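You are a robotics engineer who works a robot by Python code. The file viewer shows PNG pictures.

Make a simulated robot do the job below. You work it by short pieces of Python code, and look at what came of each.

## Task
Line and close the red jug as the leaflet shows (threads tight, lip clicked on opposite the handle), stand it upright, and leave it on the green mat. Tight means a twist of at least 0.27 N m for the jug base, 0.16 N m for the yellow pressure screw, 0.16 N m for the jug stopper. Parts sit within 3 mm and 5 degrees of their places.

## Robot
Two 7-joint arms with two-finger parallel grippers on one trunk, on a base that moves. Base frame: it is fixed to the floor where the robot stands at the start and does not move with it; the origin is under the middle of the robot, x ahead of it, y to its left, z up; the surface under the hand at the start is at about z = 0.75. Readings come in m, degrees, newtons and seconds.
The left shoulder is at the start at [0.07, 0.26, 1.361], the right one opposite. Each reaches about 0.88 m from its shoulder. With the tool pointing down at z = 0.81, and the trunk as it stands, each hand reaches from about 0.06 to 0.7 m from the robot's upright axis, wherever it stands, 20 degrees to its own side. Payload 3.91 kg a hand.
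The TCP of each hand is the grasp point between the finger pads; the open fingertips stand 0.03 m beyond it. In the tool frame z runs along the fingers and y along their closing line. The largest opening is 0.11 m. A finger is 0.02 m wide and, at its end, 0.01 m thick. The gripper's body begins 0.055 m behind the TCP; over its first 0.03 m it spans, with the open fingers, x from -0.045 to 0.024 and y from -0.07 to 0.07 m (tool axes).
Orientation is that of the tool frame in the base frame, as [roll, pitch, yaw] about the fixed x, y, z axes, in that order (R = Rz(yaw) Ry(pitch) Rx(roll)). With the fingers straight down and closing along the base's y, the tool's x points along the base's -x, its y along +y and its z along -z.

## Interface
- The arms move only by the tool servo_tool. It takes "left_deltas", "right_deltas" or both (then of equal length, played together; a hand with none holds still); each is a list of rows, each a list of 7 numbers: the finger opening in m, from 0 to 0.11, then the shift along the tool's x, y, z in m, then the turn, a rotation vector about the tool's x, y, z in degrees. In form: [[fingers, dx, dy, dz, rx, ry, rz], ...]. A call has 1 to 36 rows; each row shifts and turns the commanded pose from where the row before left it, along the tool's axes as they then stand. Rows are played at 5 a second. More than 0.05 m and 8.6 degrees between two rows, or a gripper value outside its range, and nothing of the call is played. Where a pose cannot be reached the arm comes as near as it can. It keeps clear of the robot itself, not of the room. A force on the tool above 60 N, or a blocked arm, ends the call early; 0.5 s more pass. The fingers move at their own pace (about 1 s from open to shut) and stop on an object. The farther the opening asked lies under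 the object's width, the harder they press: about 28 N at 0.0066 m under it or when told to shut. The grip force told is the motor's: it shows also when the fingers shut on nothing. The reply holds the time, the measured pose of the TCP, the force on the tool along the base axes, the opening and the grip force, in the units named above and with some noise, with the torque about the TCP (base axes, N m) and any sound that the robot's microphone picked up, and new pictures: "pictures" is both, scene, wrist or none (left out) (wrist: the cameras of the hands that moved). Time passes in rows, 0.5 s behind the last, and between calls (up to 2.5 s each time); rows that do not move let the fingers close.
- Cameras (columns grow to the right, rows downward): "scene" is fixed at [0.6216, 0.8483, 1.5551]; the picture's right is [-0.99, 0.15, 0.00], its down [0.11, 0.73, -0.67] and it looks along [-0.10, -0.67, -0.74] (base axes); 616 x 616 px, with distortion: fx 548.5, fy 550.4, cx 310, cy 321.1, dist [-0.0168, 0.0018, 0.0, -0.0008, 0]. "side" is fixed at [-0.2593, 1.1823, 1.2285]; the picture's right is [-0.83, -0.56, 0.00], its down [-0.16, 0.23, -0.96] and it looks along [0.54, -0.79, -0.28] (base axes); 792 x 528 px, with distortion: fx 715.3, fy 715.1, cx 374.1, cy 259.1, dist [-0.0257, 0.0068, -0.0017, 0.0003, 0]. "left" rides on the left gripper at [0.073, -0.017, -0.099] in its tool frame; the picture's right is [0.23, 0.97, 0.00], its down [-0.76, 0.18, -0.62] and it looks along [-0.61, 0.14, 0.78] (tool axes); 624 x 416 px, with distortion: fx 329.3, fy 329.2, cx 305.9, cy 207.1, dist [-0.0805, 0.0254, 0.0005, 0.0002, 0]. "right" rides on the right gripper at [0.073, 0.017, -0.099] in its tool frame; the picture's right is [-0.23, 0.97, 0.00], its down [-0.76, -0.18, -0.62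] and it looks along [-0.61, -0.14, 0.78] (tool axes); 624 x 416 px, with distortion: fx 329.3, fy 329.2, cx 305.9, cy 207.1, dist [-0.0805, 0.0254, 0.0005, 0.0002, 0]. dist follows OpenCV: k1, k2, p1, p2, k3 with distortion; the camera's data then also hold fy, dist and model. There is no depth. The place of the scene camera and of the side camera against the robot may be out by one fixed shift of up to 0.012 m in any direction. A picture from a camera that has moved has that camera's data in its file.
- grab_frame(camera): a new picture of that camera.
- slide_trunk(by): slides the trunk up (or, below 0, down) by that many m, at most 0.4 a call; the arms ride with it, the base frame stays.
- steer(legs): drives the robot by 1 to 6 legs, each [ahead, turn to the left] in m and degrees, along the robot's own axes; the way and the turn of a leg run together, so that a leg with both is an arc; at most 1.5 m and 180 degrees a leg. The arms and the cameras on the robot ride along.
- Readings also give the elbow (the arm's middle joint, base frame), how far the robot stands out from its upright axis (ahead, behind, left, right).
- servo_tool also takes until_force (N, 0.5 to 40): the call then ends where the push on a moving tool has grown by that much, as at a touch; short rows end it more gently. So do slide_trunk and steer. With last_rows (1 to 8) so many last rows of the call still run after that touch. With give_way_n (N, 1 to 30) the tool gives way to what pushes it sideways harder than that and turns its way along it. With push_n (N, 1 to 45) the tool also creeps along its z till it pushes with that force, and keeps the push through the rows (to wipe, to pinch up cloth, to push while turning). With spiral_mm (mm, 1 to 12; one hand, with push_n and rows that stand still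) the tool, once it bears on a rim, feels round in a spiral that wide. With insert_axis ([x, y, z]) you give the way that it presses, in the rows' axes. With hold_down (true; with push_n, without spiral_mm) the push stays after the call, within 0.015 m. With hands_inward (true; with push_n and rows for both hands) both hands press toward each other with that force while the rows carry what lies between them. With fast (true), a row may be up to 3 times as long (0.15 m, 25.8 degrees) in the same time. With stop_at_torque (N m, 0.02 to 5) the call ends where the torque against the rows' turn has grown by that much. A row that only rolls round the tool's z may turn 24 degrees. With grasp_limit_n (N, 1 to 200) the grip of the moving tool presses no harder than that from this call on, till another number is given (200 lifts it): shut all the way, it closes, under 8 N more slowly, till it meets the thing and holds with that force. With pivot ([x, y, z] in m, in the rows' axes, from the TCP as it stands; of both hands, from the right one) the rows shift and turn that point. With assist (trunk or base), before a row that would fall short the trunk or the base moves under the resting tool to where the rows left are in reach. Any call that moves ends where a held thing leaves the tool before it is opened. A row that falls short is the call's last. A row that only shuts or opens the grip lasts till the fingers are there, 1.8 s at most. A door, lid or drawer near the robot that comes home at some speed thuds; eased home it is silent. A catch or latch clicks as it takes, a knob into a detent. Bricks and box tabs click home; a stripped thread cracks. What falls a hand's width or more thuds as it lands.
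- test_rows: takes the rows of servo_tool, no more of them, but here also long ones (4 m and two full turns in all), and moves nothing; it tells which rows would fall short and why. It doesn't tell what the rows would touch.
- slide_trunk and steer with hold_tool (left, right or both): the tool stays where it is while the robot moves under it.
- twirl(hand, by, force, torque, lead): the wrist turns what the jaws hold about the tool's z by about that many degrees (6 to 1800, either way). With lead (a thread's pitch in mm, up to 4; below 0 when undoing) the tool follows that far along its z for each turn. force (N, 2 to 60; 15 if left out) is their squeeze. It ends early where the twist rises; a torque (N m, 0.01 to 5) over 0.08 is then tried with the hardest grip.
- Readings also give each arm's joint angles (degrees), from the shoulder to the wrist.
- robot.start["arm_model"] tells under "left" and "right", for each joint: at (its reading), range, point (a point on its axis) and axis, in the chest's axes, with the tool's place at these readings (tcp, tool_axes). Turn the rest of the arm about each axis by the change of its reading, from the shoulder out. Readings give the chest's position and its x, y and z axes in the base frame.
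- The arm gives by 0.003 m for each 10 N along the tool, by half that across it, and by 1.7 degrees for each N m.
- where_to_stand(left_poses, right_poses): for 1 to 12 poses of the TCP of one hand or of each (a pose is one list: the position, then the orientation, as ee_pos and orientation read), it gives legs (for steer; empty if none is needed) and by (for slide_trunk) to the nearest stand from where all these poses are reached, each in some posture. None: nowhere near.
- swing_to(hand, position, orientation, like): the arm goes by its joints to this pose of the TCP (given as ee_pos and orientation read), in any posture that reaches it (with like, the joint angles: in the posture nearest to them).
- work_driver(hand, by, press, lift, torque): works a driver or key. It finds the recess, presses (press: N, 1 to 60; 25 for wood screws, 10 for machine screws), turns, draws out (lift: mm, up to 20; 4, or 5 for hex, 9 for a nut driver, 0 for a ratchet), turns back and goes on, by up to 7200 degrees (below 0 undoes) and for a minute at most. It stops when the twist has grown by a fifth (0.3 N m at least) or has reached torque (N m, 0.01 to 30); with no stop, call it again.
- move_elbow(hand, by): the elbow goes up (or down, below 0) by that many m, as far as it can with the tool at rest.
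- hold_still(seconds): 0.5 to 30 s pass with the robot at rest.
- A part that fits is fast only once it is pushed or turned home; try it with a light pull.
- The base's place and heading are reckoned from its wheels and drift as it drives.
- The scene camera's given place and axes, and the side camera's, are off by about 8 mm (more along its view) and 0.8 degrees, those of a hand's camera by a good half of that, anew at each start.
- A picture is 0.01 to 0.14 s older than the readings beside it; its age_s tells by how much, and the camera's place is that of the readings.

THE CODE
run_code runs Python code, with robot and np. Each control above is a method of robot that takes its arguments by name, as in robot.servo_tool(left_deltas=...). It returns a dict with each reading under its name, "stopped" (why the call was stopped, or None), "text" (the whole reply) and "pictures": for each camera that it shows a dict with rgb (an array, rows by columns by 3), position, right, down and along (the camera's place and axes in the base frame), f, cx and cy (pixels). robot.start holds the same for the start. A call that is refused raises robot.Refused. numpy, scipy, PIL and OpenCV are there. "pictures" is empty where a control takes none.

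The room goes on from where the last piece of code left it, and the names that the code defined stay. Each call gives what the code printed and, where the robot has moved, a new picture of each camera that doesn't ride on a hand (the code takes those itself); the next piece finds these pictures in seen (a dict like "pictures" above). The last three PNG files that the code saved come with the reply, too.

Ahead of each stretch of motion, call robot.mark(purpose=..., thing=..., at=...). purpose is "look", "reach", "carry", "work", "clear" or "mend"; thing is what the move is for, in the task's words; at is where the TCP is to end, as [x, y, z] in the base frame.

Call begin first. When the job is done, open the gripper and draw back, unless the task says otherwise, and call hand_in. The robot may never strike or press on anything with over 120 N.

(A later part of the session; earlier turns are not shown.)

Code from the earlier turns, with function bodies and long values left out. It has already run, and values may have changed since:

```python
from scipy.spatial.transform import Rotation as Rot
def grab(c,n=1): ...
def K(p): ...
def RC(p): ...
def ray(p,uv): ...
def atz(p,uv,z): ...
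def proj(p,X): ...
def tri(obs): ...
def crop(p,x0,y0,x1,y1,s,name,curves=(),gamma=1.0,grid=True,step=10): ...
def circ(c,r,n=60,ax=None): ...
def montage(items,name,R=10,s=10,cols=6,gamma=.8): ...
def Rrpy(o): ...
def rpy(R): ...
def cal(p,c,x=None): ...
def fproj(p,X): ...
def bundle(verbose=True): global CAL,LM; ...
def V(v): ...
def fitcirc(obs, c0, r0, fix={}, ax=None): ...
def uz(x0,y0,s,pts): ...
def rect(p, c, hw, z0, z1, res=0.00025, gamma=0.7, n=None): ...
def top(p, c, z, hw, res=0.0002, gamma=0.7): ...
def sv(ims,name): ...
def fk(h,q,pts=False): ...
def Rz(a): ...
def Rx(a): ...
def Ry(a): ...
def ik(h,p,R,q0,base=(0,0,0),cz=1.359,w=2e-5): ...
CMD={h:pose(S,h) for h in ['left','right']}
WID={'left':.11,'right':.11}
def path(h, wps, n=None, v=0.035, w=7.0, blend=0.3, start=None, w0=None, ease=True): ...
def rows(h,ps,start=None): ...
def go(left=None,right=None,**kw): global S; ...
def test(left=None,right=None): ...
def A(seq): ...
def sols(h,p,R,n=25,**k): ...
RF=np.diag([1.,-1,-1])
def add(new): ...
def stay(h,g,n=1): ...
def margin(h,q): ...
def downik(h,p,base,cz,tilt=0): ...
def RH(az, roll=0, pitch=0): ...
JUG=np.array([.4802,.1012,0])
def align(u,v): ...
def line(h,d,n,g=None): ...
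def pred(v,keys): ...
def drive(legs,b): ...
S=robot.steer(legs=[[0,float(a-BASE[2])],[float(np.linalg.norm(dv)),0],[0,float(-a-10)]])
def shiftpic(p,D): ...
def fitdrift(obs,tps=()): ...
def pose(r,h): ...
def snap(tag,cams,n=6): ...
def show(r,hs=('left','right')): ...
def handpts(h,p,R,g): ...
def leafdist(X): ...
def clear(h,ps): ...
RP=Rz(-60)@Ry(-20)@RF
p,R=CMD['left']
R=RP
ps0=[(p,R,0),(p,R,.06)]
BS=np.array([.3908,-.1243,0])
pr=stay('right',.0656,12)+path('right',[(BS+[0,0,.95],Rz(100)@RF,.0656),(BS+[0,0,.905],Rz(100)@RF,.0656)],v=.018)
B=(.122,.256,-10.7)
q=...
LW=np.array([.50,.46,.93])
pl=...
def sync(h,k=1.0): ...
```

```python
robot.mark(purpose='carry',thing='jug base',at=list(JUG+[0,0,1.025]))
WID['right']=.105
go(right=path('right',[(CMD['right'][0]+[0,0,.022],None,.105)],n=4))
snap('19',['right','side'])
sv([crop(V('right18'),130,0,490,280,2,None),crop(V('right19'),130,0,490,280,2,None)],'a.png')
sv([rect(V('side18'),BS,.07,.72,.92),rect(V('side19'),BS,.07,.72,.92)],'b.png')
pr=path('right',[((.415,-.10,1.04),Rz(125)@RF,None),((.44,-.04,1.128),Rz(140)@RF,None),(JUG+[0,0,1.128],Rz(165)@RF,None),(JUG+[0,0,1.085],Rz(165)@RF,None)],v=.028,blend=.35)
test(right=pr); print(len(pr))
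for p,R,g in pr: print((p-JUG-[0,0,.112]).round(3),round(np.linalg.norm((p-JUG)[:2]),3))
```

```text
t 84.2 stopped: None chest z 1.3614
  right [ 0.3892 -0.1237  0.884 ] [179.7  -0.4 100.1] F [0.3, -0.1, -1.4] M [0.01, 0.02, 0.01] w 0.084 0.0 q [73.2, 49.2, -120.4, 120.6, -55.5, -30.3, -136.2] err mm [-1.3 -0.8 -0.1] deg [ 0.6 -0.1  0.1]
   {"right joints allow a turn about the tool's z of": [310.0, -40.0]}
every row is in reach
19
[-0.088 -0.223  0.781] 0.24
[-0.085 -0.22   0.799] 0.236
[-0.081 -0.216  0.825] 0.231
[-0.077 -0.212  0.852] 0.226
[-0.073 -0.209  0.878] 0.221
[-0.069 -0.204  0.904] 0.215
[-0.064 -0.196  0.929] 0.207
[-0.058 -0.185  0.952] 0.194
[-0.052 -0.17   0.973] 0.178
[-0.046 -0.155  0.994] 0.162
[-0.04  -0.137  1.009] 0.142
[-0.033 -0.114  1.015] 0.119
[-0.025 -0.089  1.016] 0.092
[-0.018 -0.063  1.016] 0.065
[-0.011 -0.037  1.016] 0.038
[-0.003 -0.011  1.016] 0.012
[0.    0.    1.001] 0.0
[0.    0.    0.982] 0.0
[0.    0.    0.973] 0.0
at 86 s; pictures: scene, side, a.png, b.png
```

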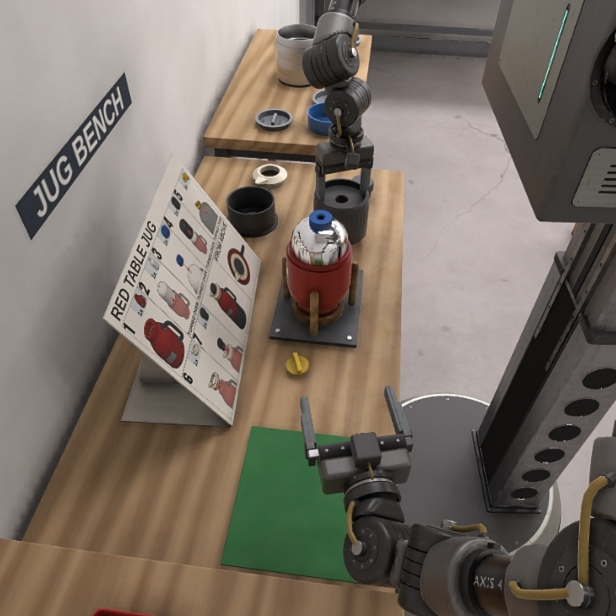

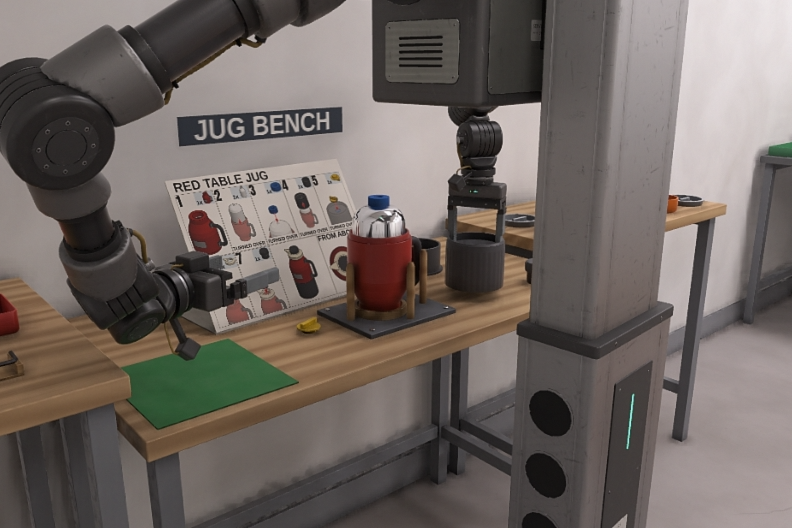

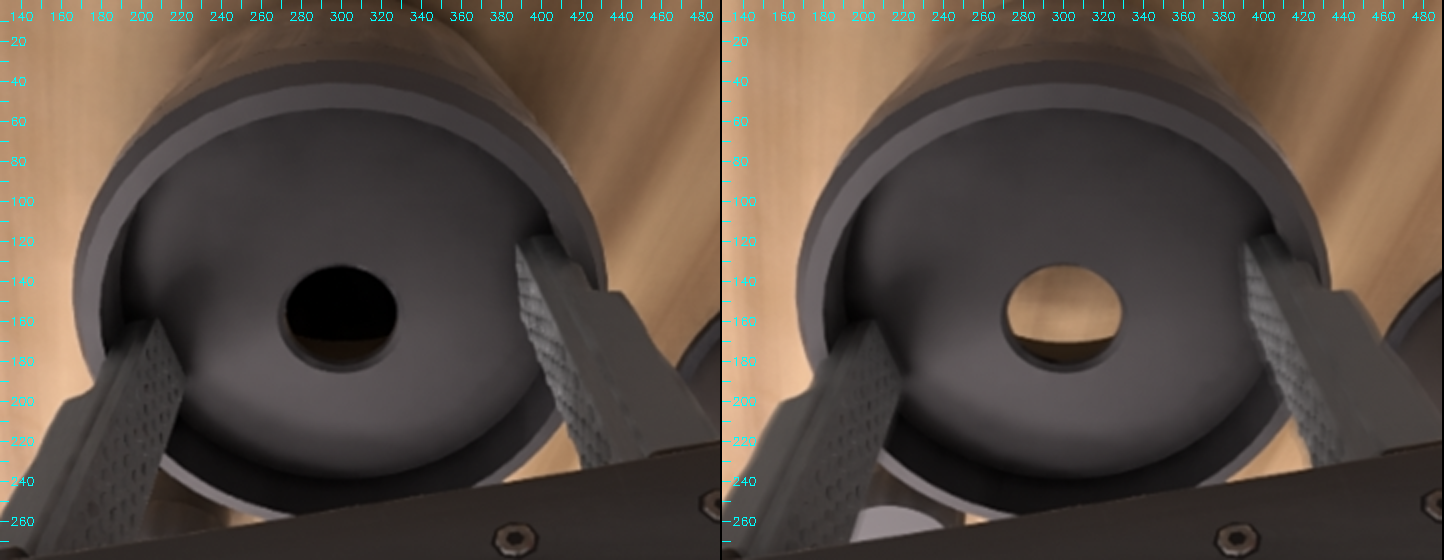

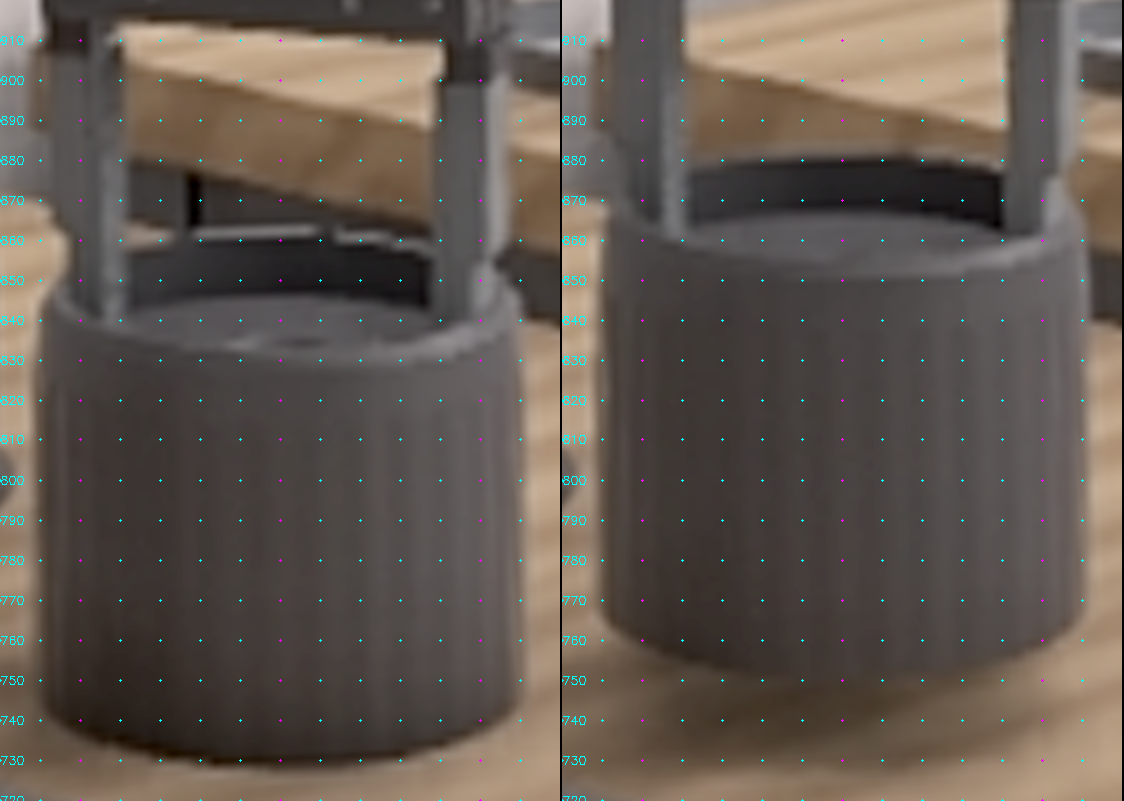

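```python
JG=np.array([.4797,.1008,0])
pr=path('right',[((.415,-.10,1.04),Rz(125)@RF,None),((.44,-.04,1.125),Rz(140)@RF,None),(JG+[0,0,1.125],Rz(165)@RF,None),(JG+[0,0,1.095],Rz(165)@RF,None)],v=.028,blend=.35)
pr+=[(JG+[0,0,z],Rz(165)@RF,.105) for z in (1.085,1.075,1.065,1.056,1.049,1.045)]
go(right=pr)
snap('20',['right','left','side','scene'])
sv([rect(V('side20'),JG,.075,.87,1.05,.0003),rect(V('scene20'),JG,.075,.83,1.05,.0003),rect(V('left20'),JG,.075,.87,1.08,.0003)],'a.png')
crop(V('right20'),130,0,490,280,3,'b.png',[circ(JG+[0,0,.907],.061)]);
```

```text
t 93.5 stopped: None chest z 1.3619
  right [0.4802 0.1    1.047 ] [179.6  -0.2 165. ] F [-1.1, 0.0, -1.6] M [-0.01, 0.0, -0.04] w 0.0876 0.1 q [98.1, 9.1, -112.4, 124.0, -67.5, -5.0, -153.6] err mm [ 0.5 -0.8  2. ] deg [ 0.4  0.1 -0. ]
   {"right joints allow a turn about the tool's z of": [320.0, -20.0]}
at 96 s; pictures: scene, side, a.png, b.png
```

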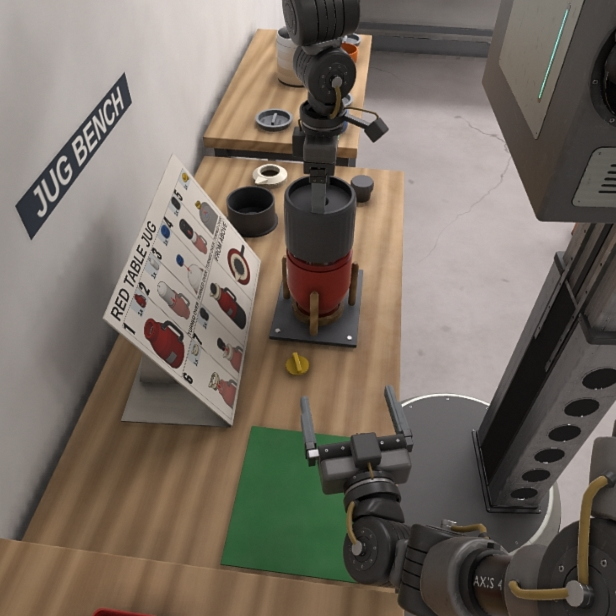

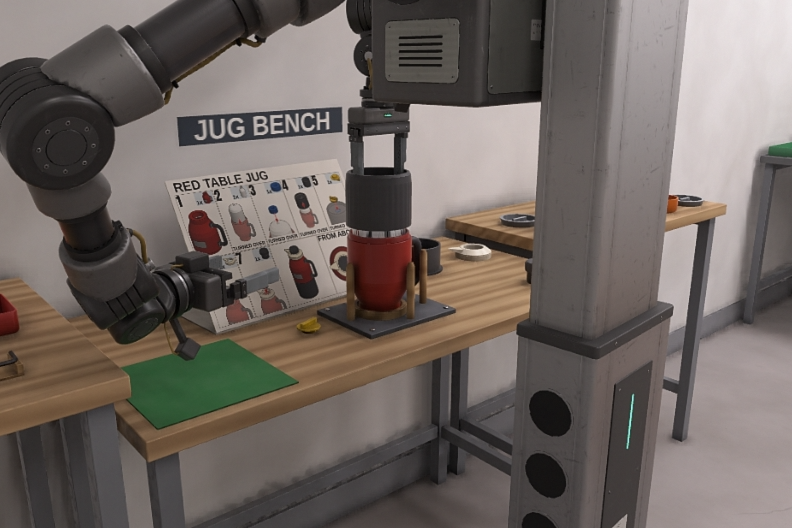

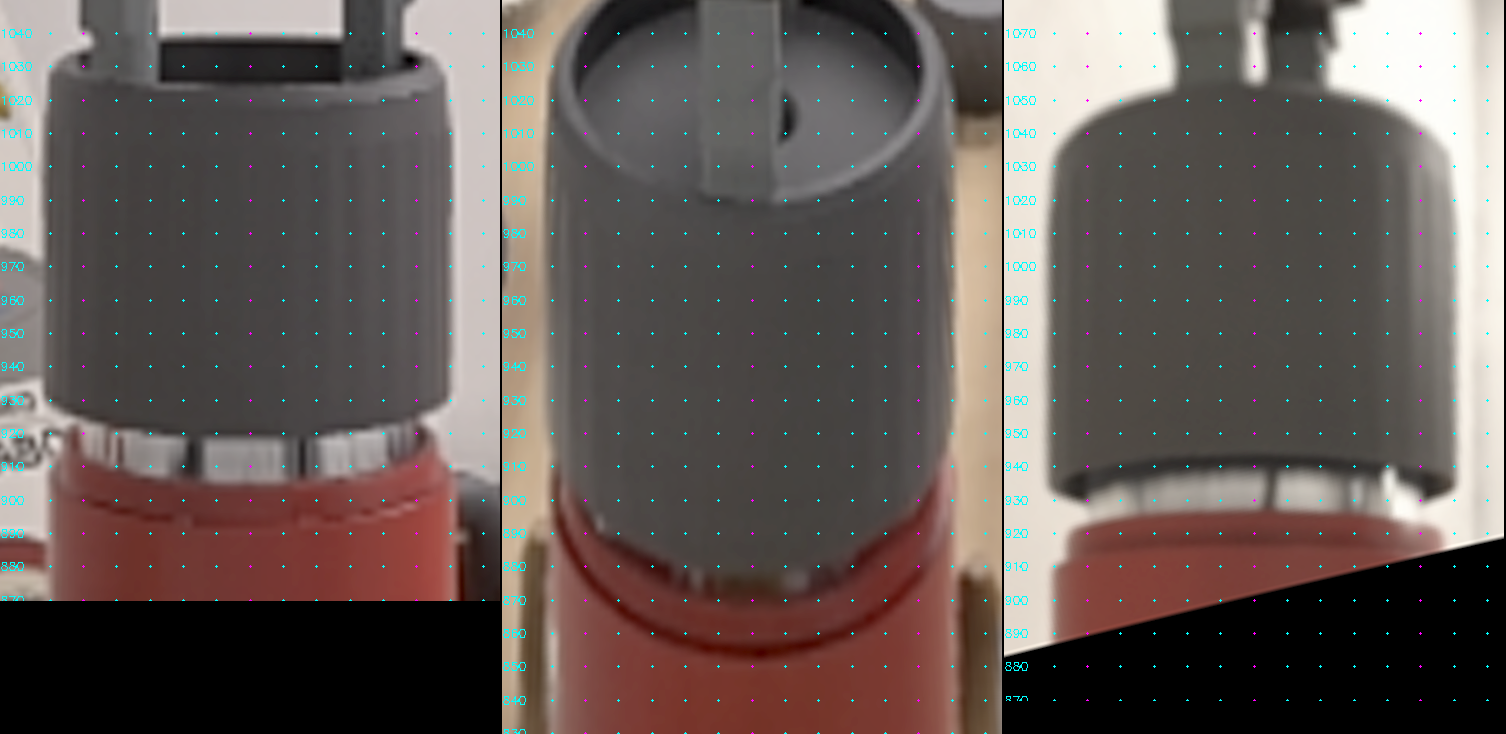

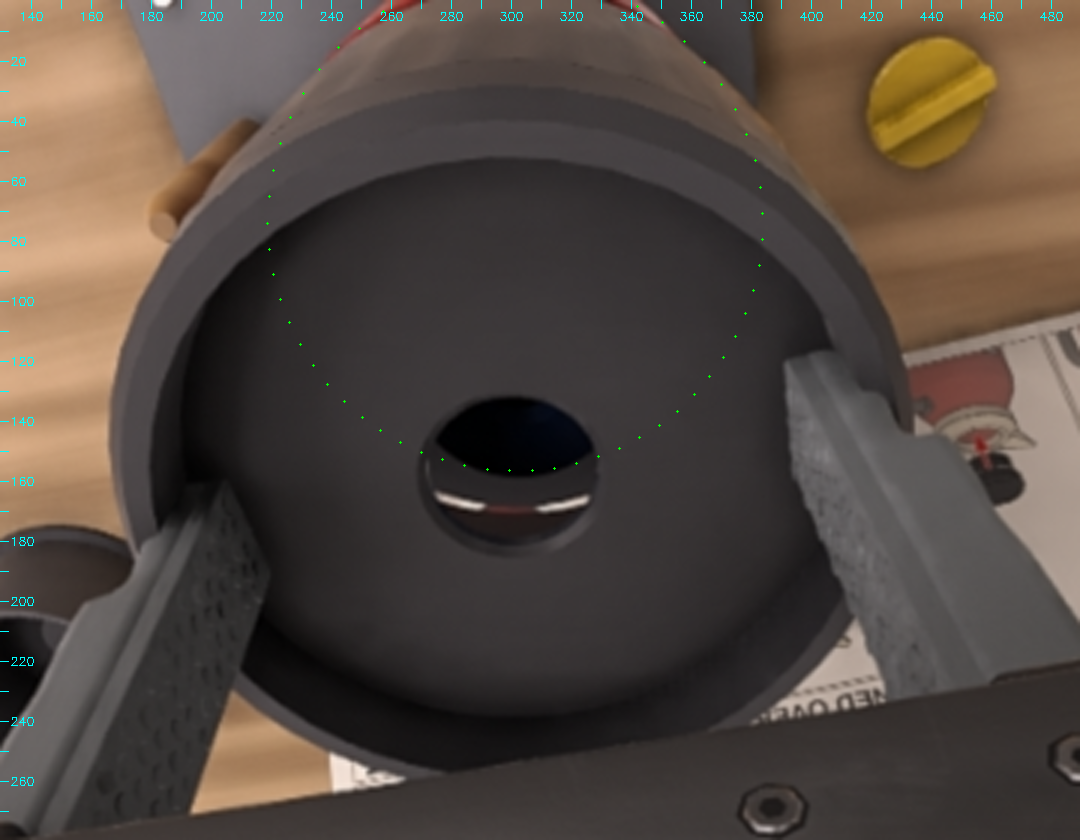

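```python
p,R=CMD['right']; R2=Rx(-.5)@Ry(.2)@R; d0=np.array([-.0003,-.0008,0])
go(right=[(p+d0+[0,0,-z],R2,.098) for z in [.002,.006,.010,.013,.016,.018,.020,.022,.024,.026,.028,.030,.032]],until_force=4)
snap('21',['right','left','side','scene'])
sv([rect(V('side21'),JG,.075,.87,1.05,.0003),rect(V('scene21'),JG,.075,.83,1.05,.0003),rect(V('left21'),JG,.075,.87,1.08,.0003)],'a.png')
```

```text
t 100.3 stopped: stopped in row 9 (right hand): the force on the tool changed by as much as was asked; the commanded pose now lies on the row's line, as far along as the tool got chest z 1.3615
  right [0.479  0.0987 1.0266] [179.9  -0.1 165.1] F [-0.5, 1.3, 0.1] M [0.15, -0.02, 0.05] w 0.0876 0.2 q [96.3, 8.3, -114.7, 122.6, -66.4, -7.1, -154.5] err mm [0. 0. 0.] deg [0. 0. 0.]
   {"right joints allow a turn about the tool's z of": [320.0, -20.0]}
at 103 s; pictures: scene, side, a.png
```

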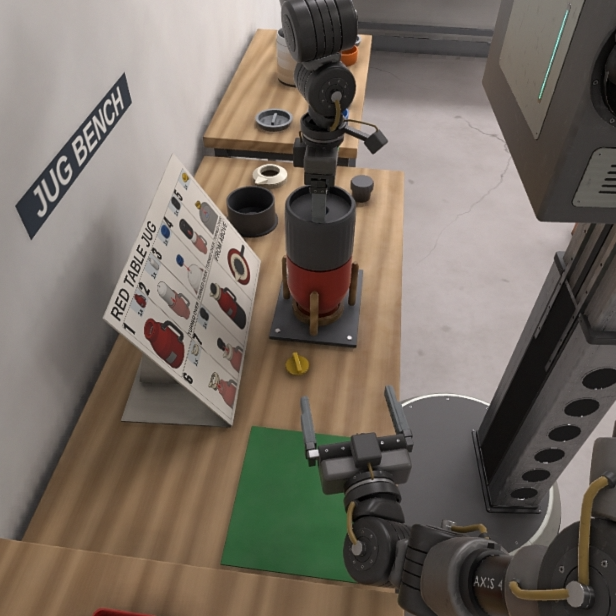

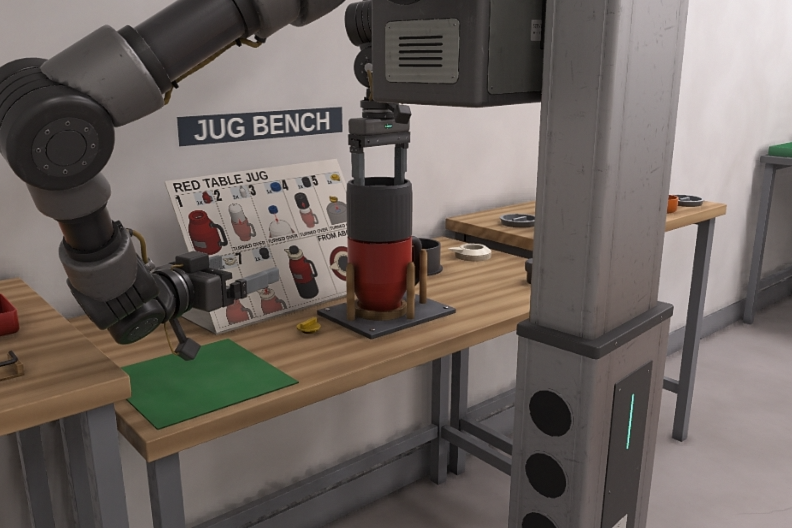

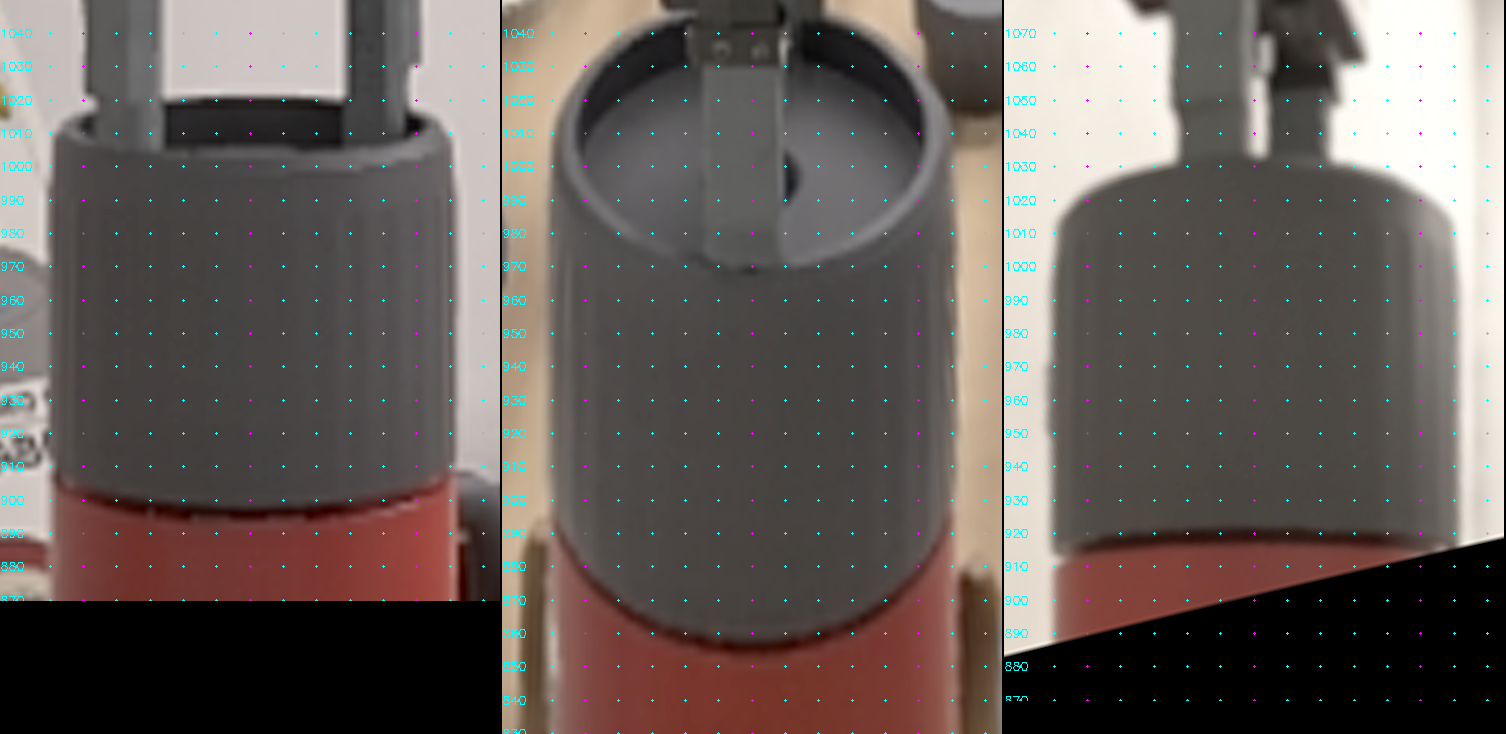

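```python
robot.mark(purpose='work',thing='jug base',at=list(JG+[0,0,1.022]))
def turn(h,steps,shift=(0,0,0),g=None,c=None):
    p,R=CMD[h]; o=[]; a=0; c=p if c is None else np.array([c[0],c[1],p[2]])
    for i,st in enumerate(steps):
        a+=st; o.append((c+Rz(-a)@(p-c)+np.array(shift)*min(1,(i+1)/3),Rz(-a)@R,WID[h] if g is None else g))
    return o
go(right=turn('right',[4,7]+[10]*19,shift=(.0002,.0007,0)),push_n=6,stop_at_torque=.22)
print(S['text'][-300:])
snap('22',['right','left','side','scene'])
sv([rect(V('side22'),JG,.075,.87,1.05,.0003),rect(V('scene22'),JG,.075,.83,1.05,.0003),rect(V('left22'),JG,.075,.87,1.08,.0003)],'a.png')
crop(V('right22'),0,0,624,416,2,'b.png',step=20);
```

```text
t 107.9 stopped: None chest z 1.3616
  right [0.4802 0.0987 1.0258] [180.   -0.2 -36.1] F [1.8, 0.0, 4.4] M [0.27, -0.05, 0.07] w 0.0876 0.1 q [88.7, 10.7, -104.6, 122.0, -78.2, -9.3, 45.7] err mm [0. 0. 0.] deg [0. 0. 0.]
   {"right joints allow a turn about the tool's z of": [120.0, -220.0]}
out the tool's z of: [120.0, -220.0]
trunk travel left (down, up): [-0.872, 0.068]
robot x, y, heading: [0.1196, 0.2543, -10.7]
stands out: [0.515, 0.284, 0.649, 0.374]
chest position: [0.1206, 0.2514, 1.3616]
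chest axes: [[0.9819, -0.1892, -0.0001], [0.1892, 0.9819, -0.0003], [0.0001, 0.0003, 1.0]]
at 111 s; pictures: scene, side, a.png, b.png
```

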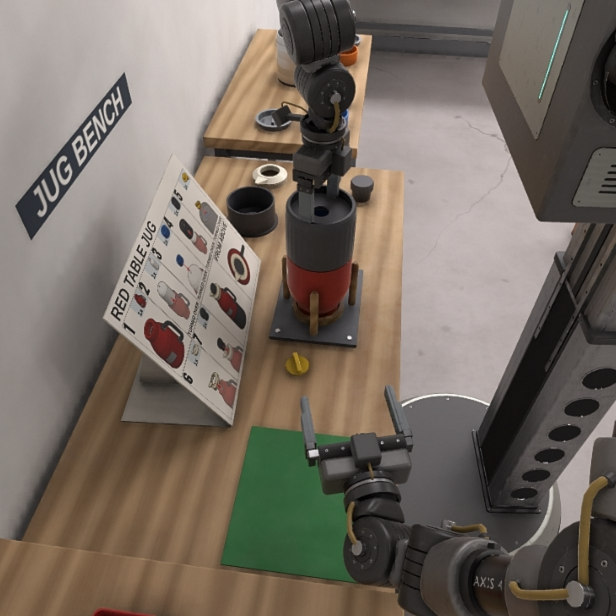

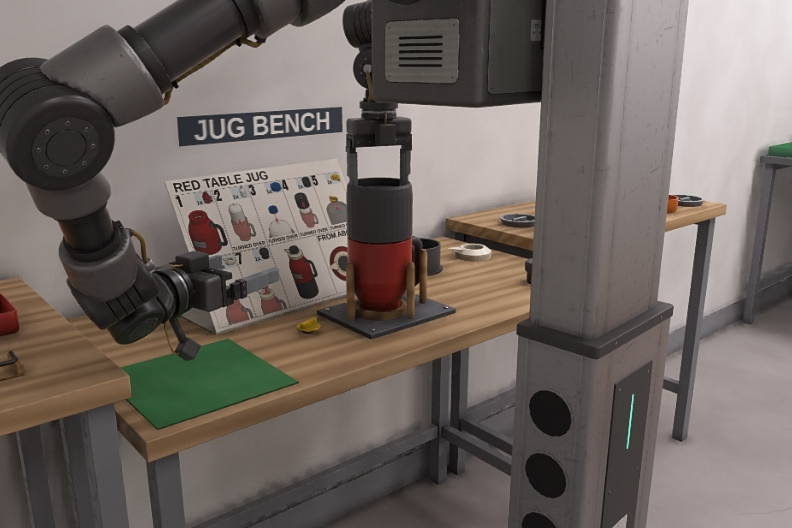

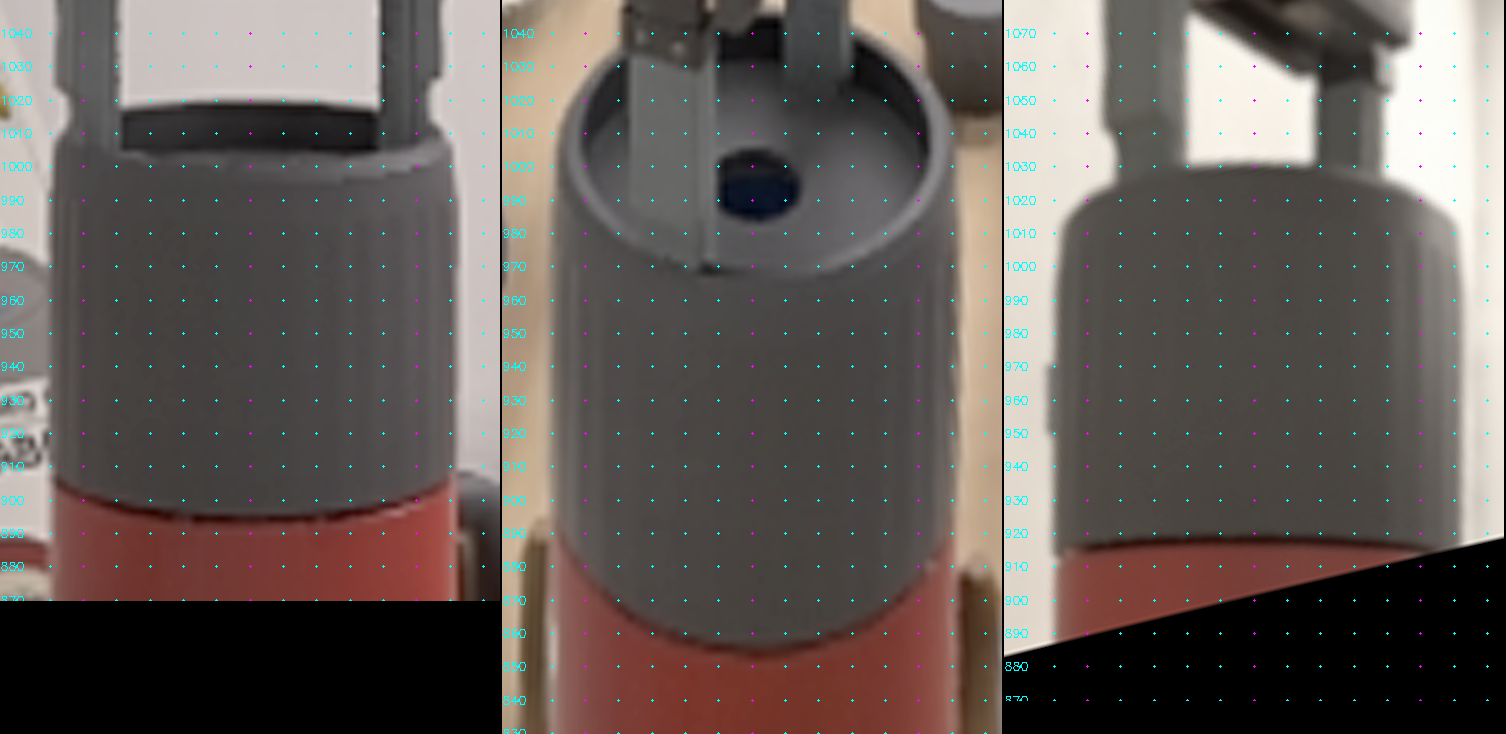

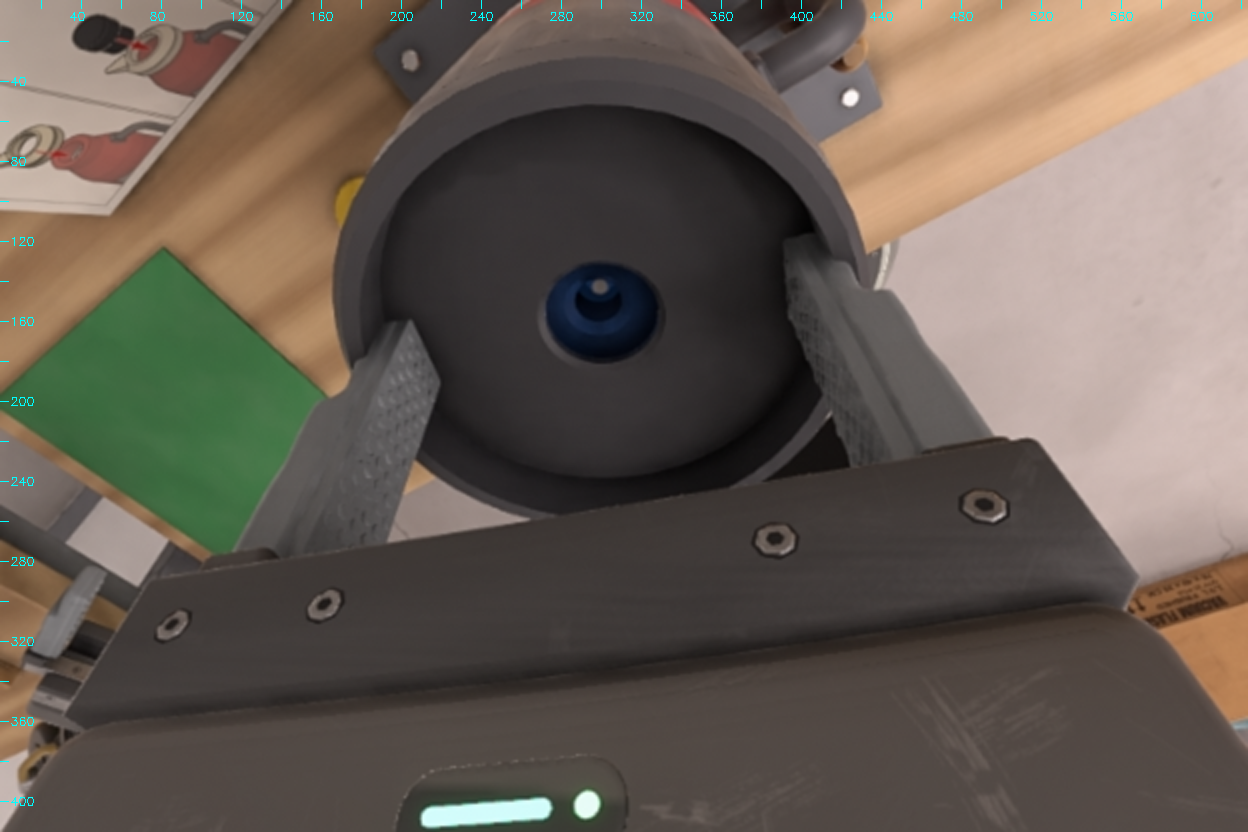

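```python
go(right=turn('right',[4]+[6]*19,shift=(.0008,.0008,0)),push_n=6,stop_at_torque=.22)
print(S['text'][-300:])
snap('23',['right','left','side','scene'])
sv([rect(V('side23'),JG,.075,.87,1.05,.0003),rect(V('scene23'),JG,.075,.83,1.05,.0003),rect(V('left23'),JG,.075,.87,1.08,.0003)],'a.png')
```

```text
t 117.2 stopped: None chest z 1.362
  right [0.4799 0.0991 1.0243] [-180.    -0.2 -154.1] F [-1.1, -0.2, 6.0] M [0.04, -0.06, 0.07] w 0.0876 0.0 q [84.5, 11.5, -99.2, 120.8, -84.0, -9.6, 162.4] err mm [0. 0. 0.] deg [0. 0. 0.]
   {"right joints allow a turn about the tool's z of": [10.0, -330.0]}
about the tool's z of: [10.0, -330.0]
trunk travel left (down, up): [-0.872, 0.068]
robot x, y, heading: [0.1196, 0.2543, -10.7]
stands out: [0.513, 0.284, 0.648, 0.376]
chest position: [0.1196, 0.2524, 1.362]
chest axes: [[0.9819, -0.1892, 0.0006], [0.1892, 0.9819, 0.0003], [-0.0007, -0.0001, 1.0]]
at 120 s; pictures: scene, side, a.png
```

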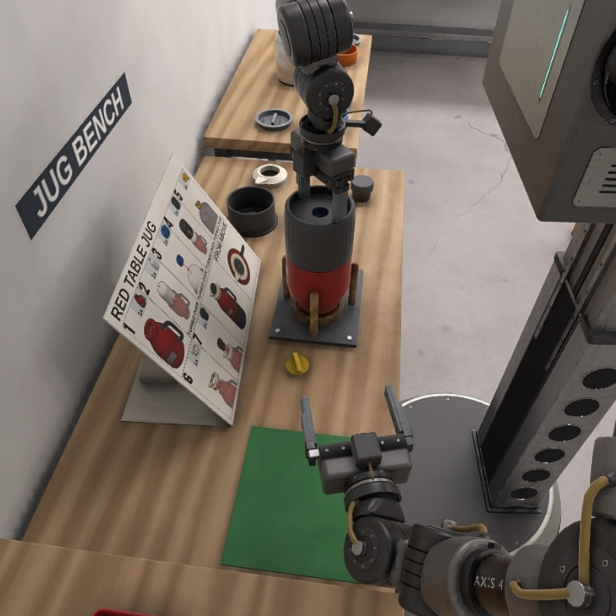

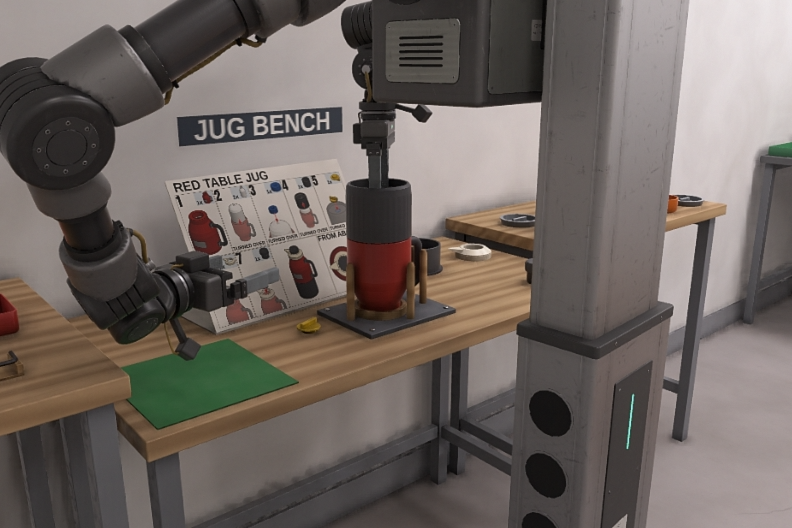

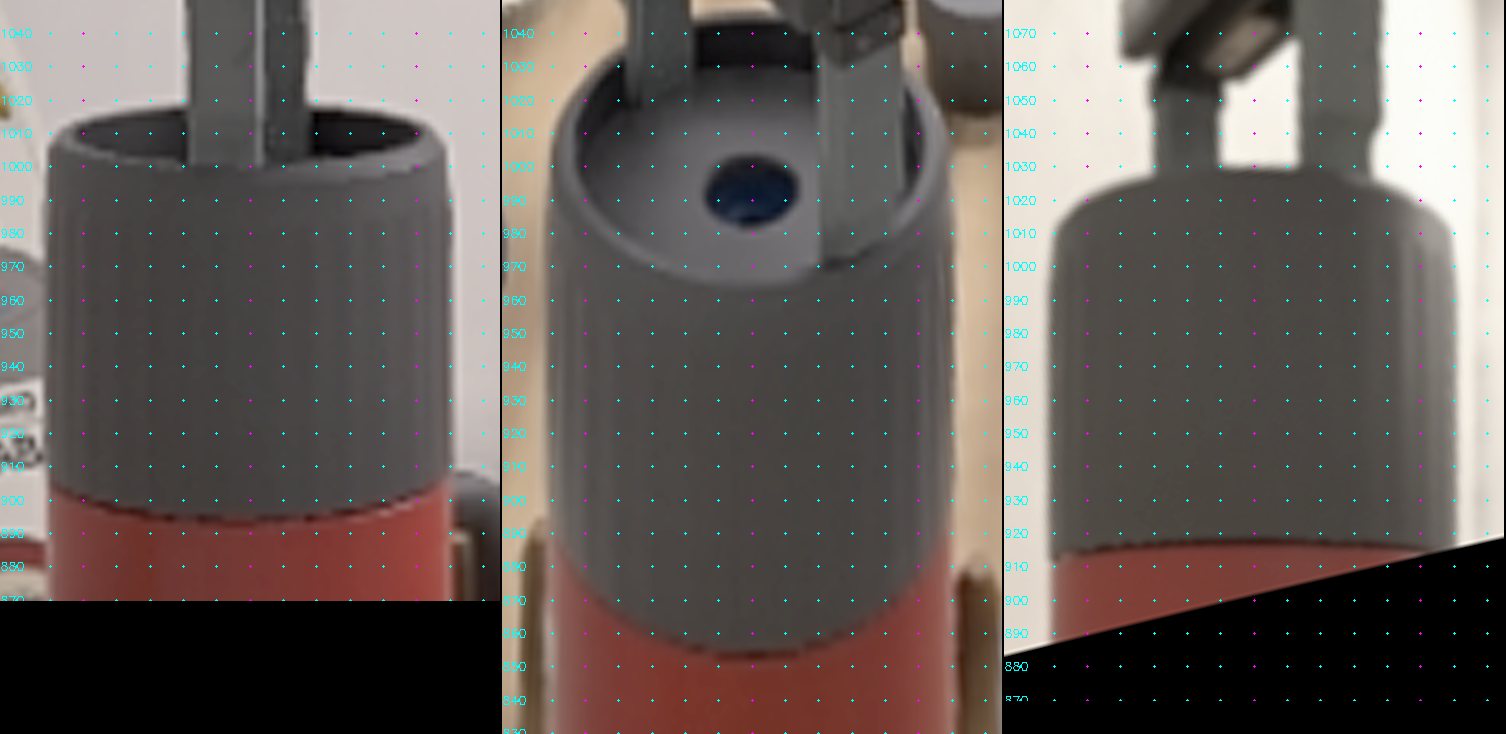

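```python
p,R=CMD['right']; CMD['right']=(p-[0,0,.002],R)
c=np.array([.4799,.0995,p[2]])
ps=[(c+[0,0,.0005],R,.074)]
ps+=[(c+[0,0,.003],R,.072)]
a=0
for st in [12,22,24,24,24,24,24,24,24,24,22,12]:
    a+=st*.995; ps.append((c+[0,0,.003],R@Rz(-a),.072))
ps.append((c+[0,0,.0003],R@Rz(-a),.08)); ps.append((c,R@Rz(-a),.098))
try: go(right=ps)
except robot.Refused as e: print('refused',e)
if S['right_width']>.082 and S['right_joint angles'][6]<0:
    go(right=turn('right',[3]+[5]*33),push_n=6,stop_at_torque=.3)
    print(S['text'][-300:])
snap('24',['right','left','side','scene'])
sv([rect(V('side24'),JG,.075,.87,1.05,.0003),rect(V('scene24'),JG,.075,.83,1.05,.0003),rect(V('left24'),JG,.075,.87,1.08,.0003)],'a.png')
```

```text
t 129.8 stopped: None chest z 1.3625
  right [0.4807 0.1011 1.0246] [-179.3    0.7  105. ] F [1.3, 0.1, 3.4] M [0.0, 0.05, -0.04] w 0.0867 0.0 q [99.2, 5.8, -119.3, 121.7, -61.6, -5.7, -94.0] err mm [0.8 1.6 0.3] deg [-0.8  0.3  0.4]
   {"right joints allow a turn about the tool's z of": [260.0, -80.0]}
t 137.1 stopped: None chest z 1.3626
  right [0.4807 0.1004 1.0238] [-179.5    0.   -62.9] F [1.5, -2.3, 7.0] M [0.23, -0.16, 0.05] w 0.0867 0.1 q [91.7, 9.8, -109.3, 121.9, -72.7, -8.9, 72.5] err mm [0. 0. 0.] deg [0. 0. 0.]
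   {"right joints allow a turn about the tool's z of": [100.0, -240.0]}
turn about the tool's z of: [100.0, -240.0]
trunk travel left (down, up): [-0.872, 0.068]
robot x, y, heading: [0.1196, 0.2543, -10.7]
stands out: [0.514, 0.284, 0.648, 0.371]
chest position: [0.1218, 0.2519, 1.3626]
chest axes: [[0.9819, -0.1892, 0.0002], [0.1892, 0.9819, 0.0], [-0.0002, 0.0, 1.0]]
at 140 s; pictures: scene, side, a.png
```

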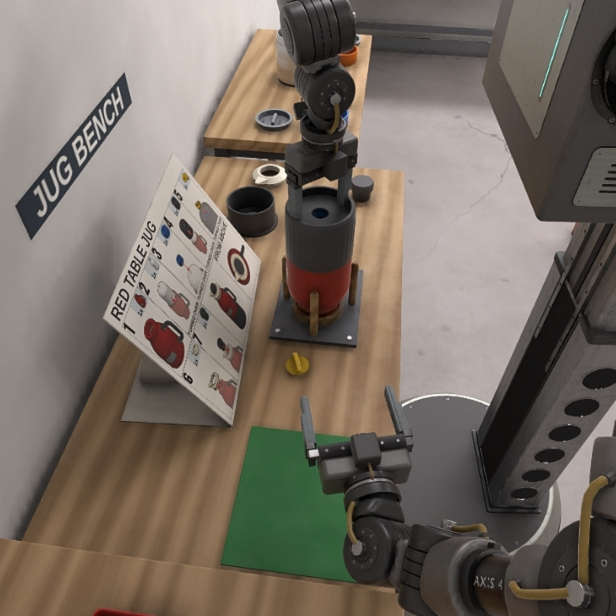

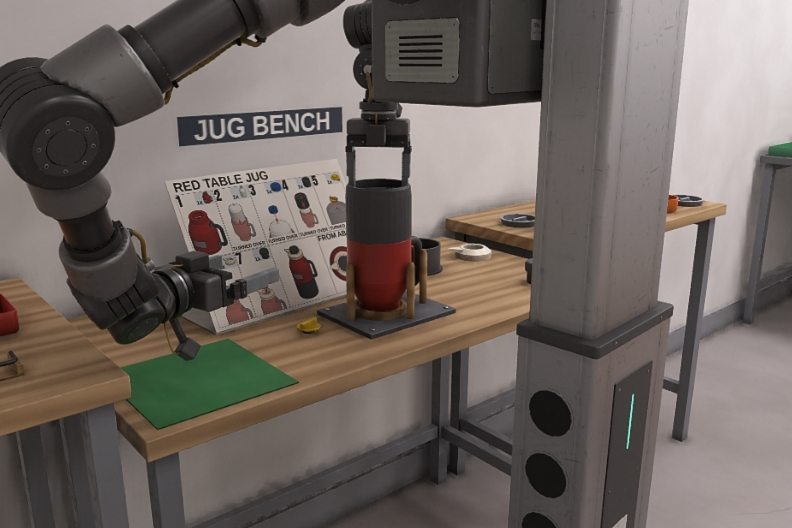

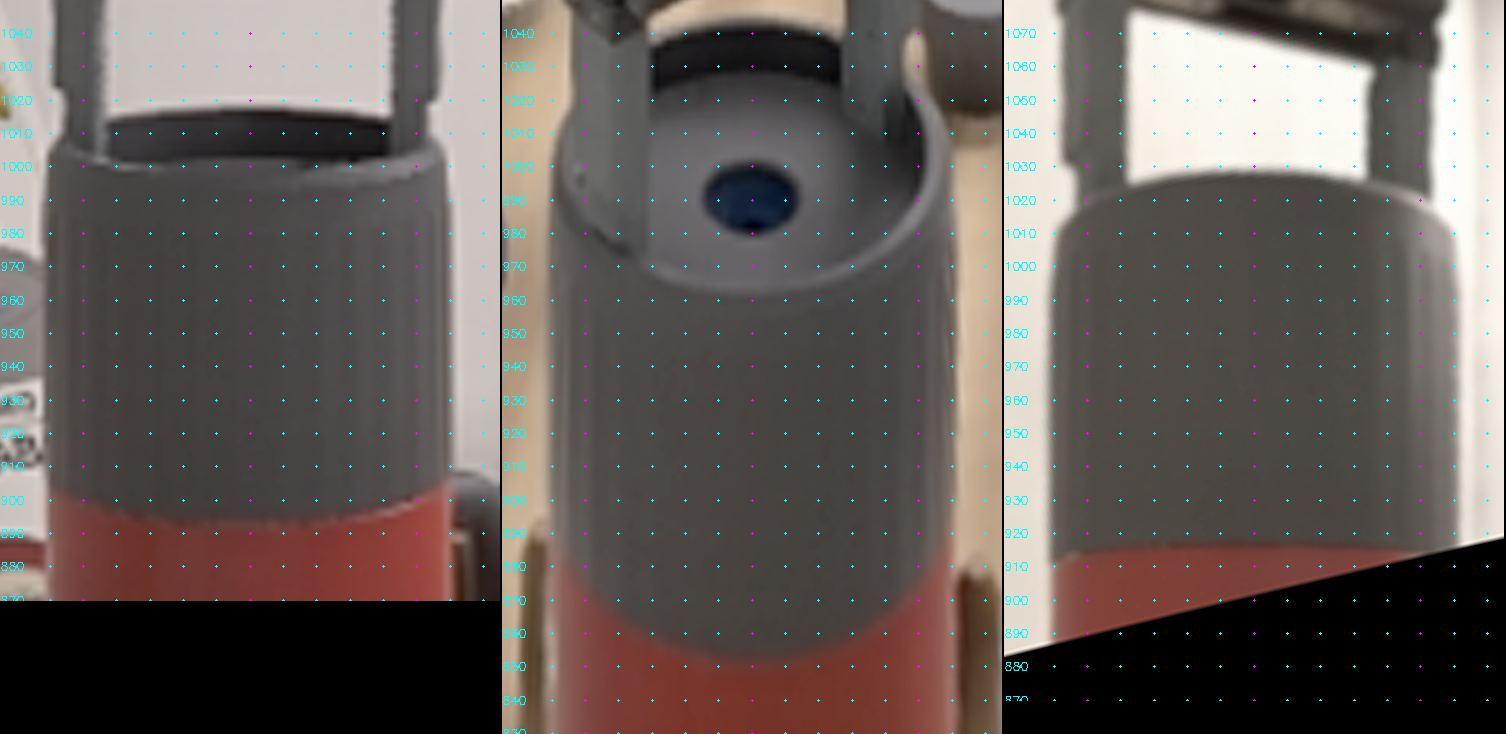

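```python
go(right=turn('right',[2.5]+[3.5]*26),push_n=6,stop_at_torque=.3)
print(S['text'][-300:])
```

```text
t 145.4 stopped: stopped in row 14 (right hand): the torque grew by the amount asked; the commanded pose is now the measured one chest z 1.3624
  right [0.481  0.1001 1.0233] [-179.5   -0.3 -106.5] F [-0.6, 0.4, -0.2] M [-0.02, -0.01, 0.05] w 0.0867 0.1 q [90.0, 9.8, -107.0, 121.6, -76.0, -9.3, 116.4] err mm [0. 0. 0.] deg [0. 0. 0.]
   {"right joints allow a turn about the tool's z of": [50.0, -290.0]}
196, 0.2543, -10.7]
stands out: [0.515, 0.284, 0.648, 0.37]
chest position: [0.1224, 0.2517, 1.3624]
chest axes: [[0.9819, -0.1892, -0.0003], [0.1892, 0.9819, 0.0], [0.0003, -0.0001, 1.0]]
stopped in row 14 (right hand): the torque grew by the amount asked; the commanded pose is now the measured one
at 145 s; pictures: scene, side
```

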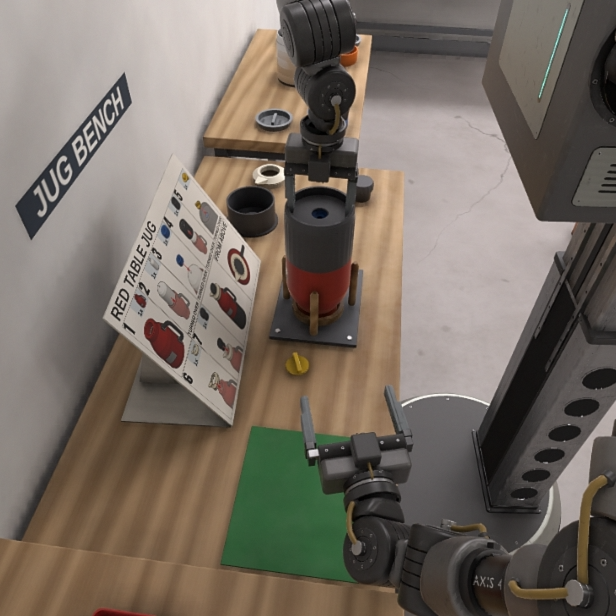

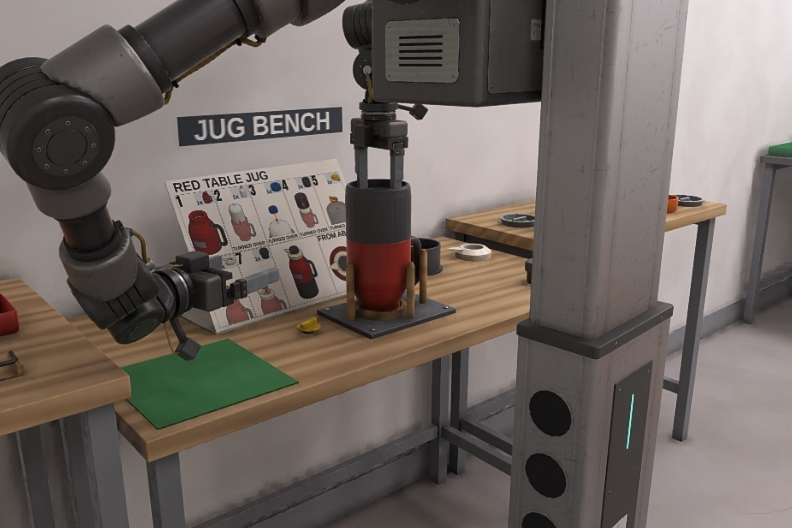

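```python
go(right=turn('right',[.45,.45],shift=(0,0,-.0012)))
```

```text
t 148.1 stopped: None chest z 1.3639
  right [0.4819 0.0999 1.024 ] [-179.4   -0.3 -107.5] F [-0.8, -0.7, 4.4] M [0.02, 0.01, 0.03] w 0.0867 0.0 q [92.1, 9.1, -110.3, 121.7, -72.2, -8.9, 117.4] err mm [ 0.9 -0.2  1.5] deg [-0.  -0.1 -0.1]
   {"right joints allow a turn about the tool's z of": [50.0, -290.0]}
at 148 s; pictures: scene, side
```

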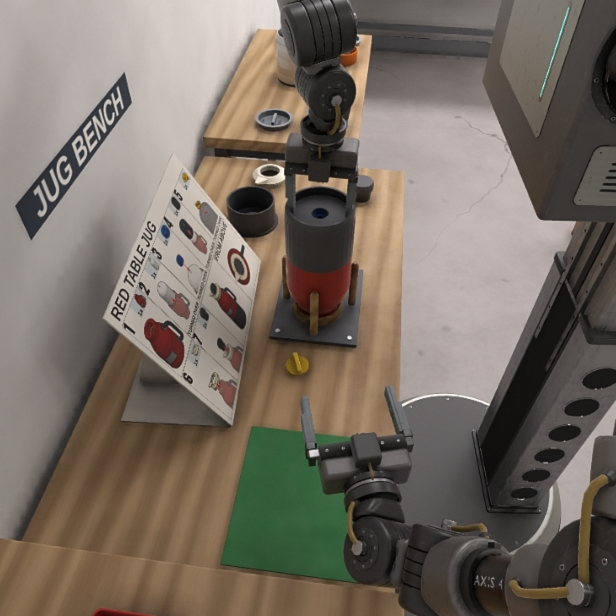

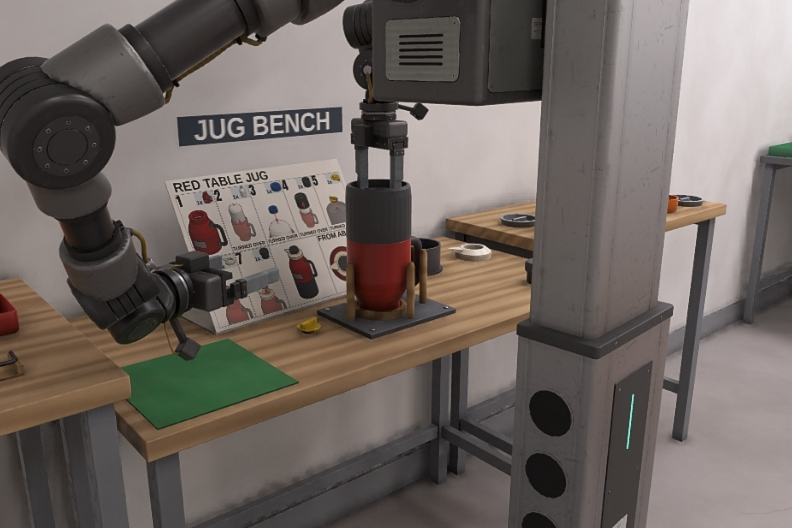

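```python
snap('25',['right','side'])
sv([top(V('right24'),(.455,.01),.885,.05),top(V('right25'),(.455,.01),.885,.05)],'a.png')
sv([crop(V('side24'),390,220,450,310,7,None,gamma=.6),crop(V('side25'),390,220,450,310,7,None,gamma=.6),crop(V('side21'),390,220,450,310,7,None,gamma=.6)],'b.png')
crop(V('right25'),0,0,624,416,2,'c.png',step=20);
```

```text
at 151 s; pictures: a.png, b.png, c.png
```

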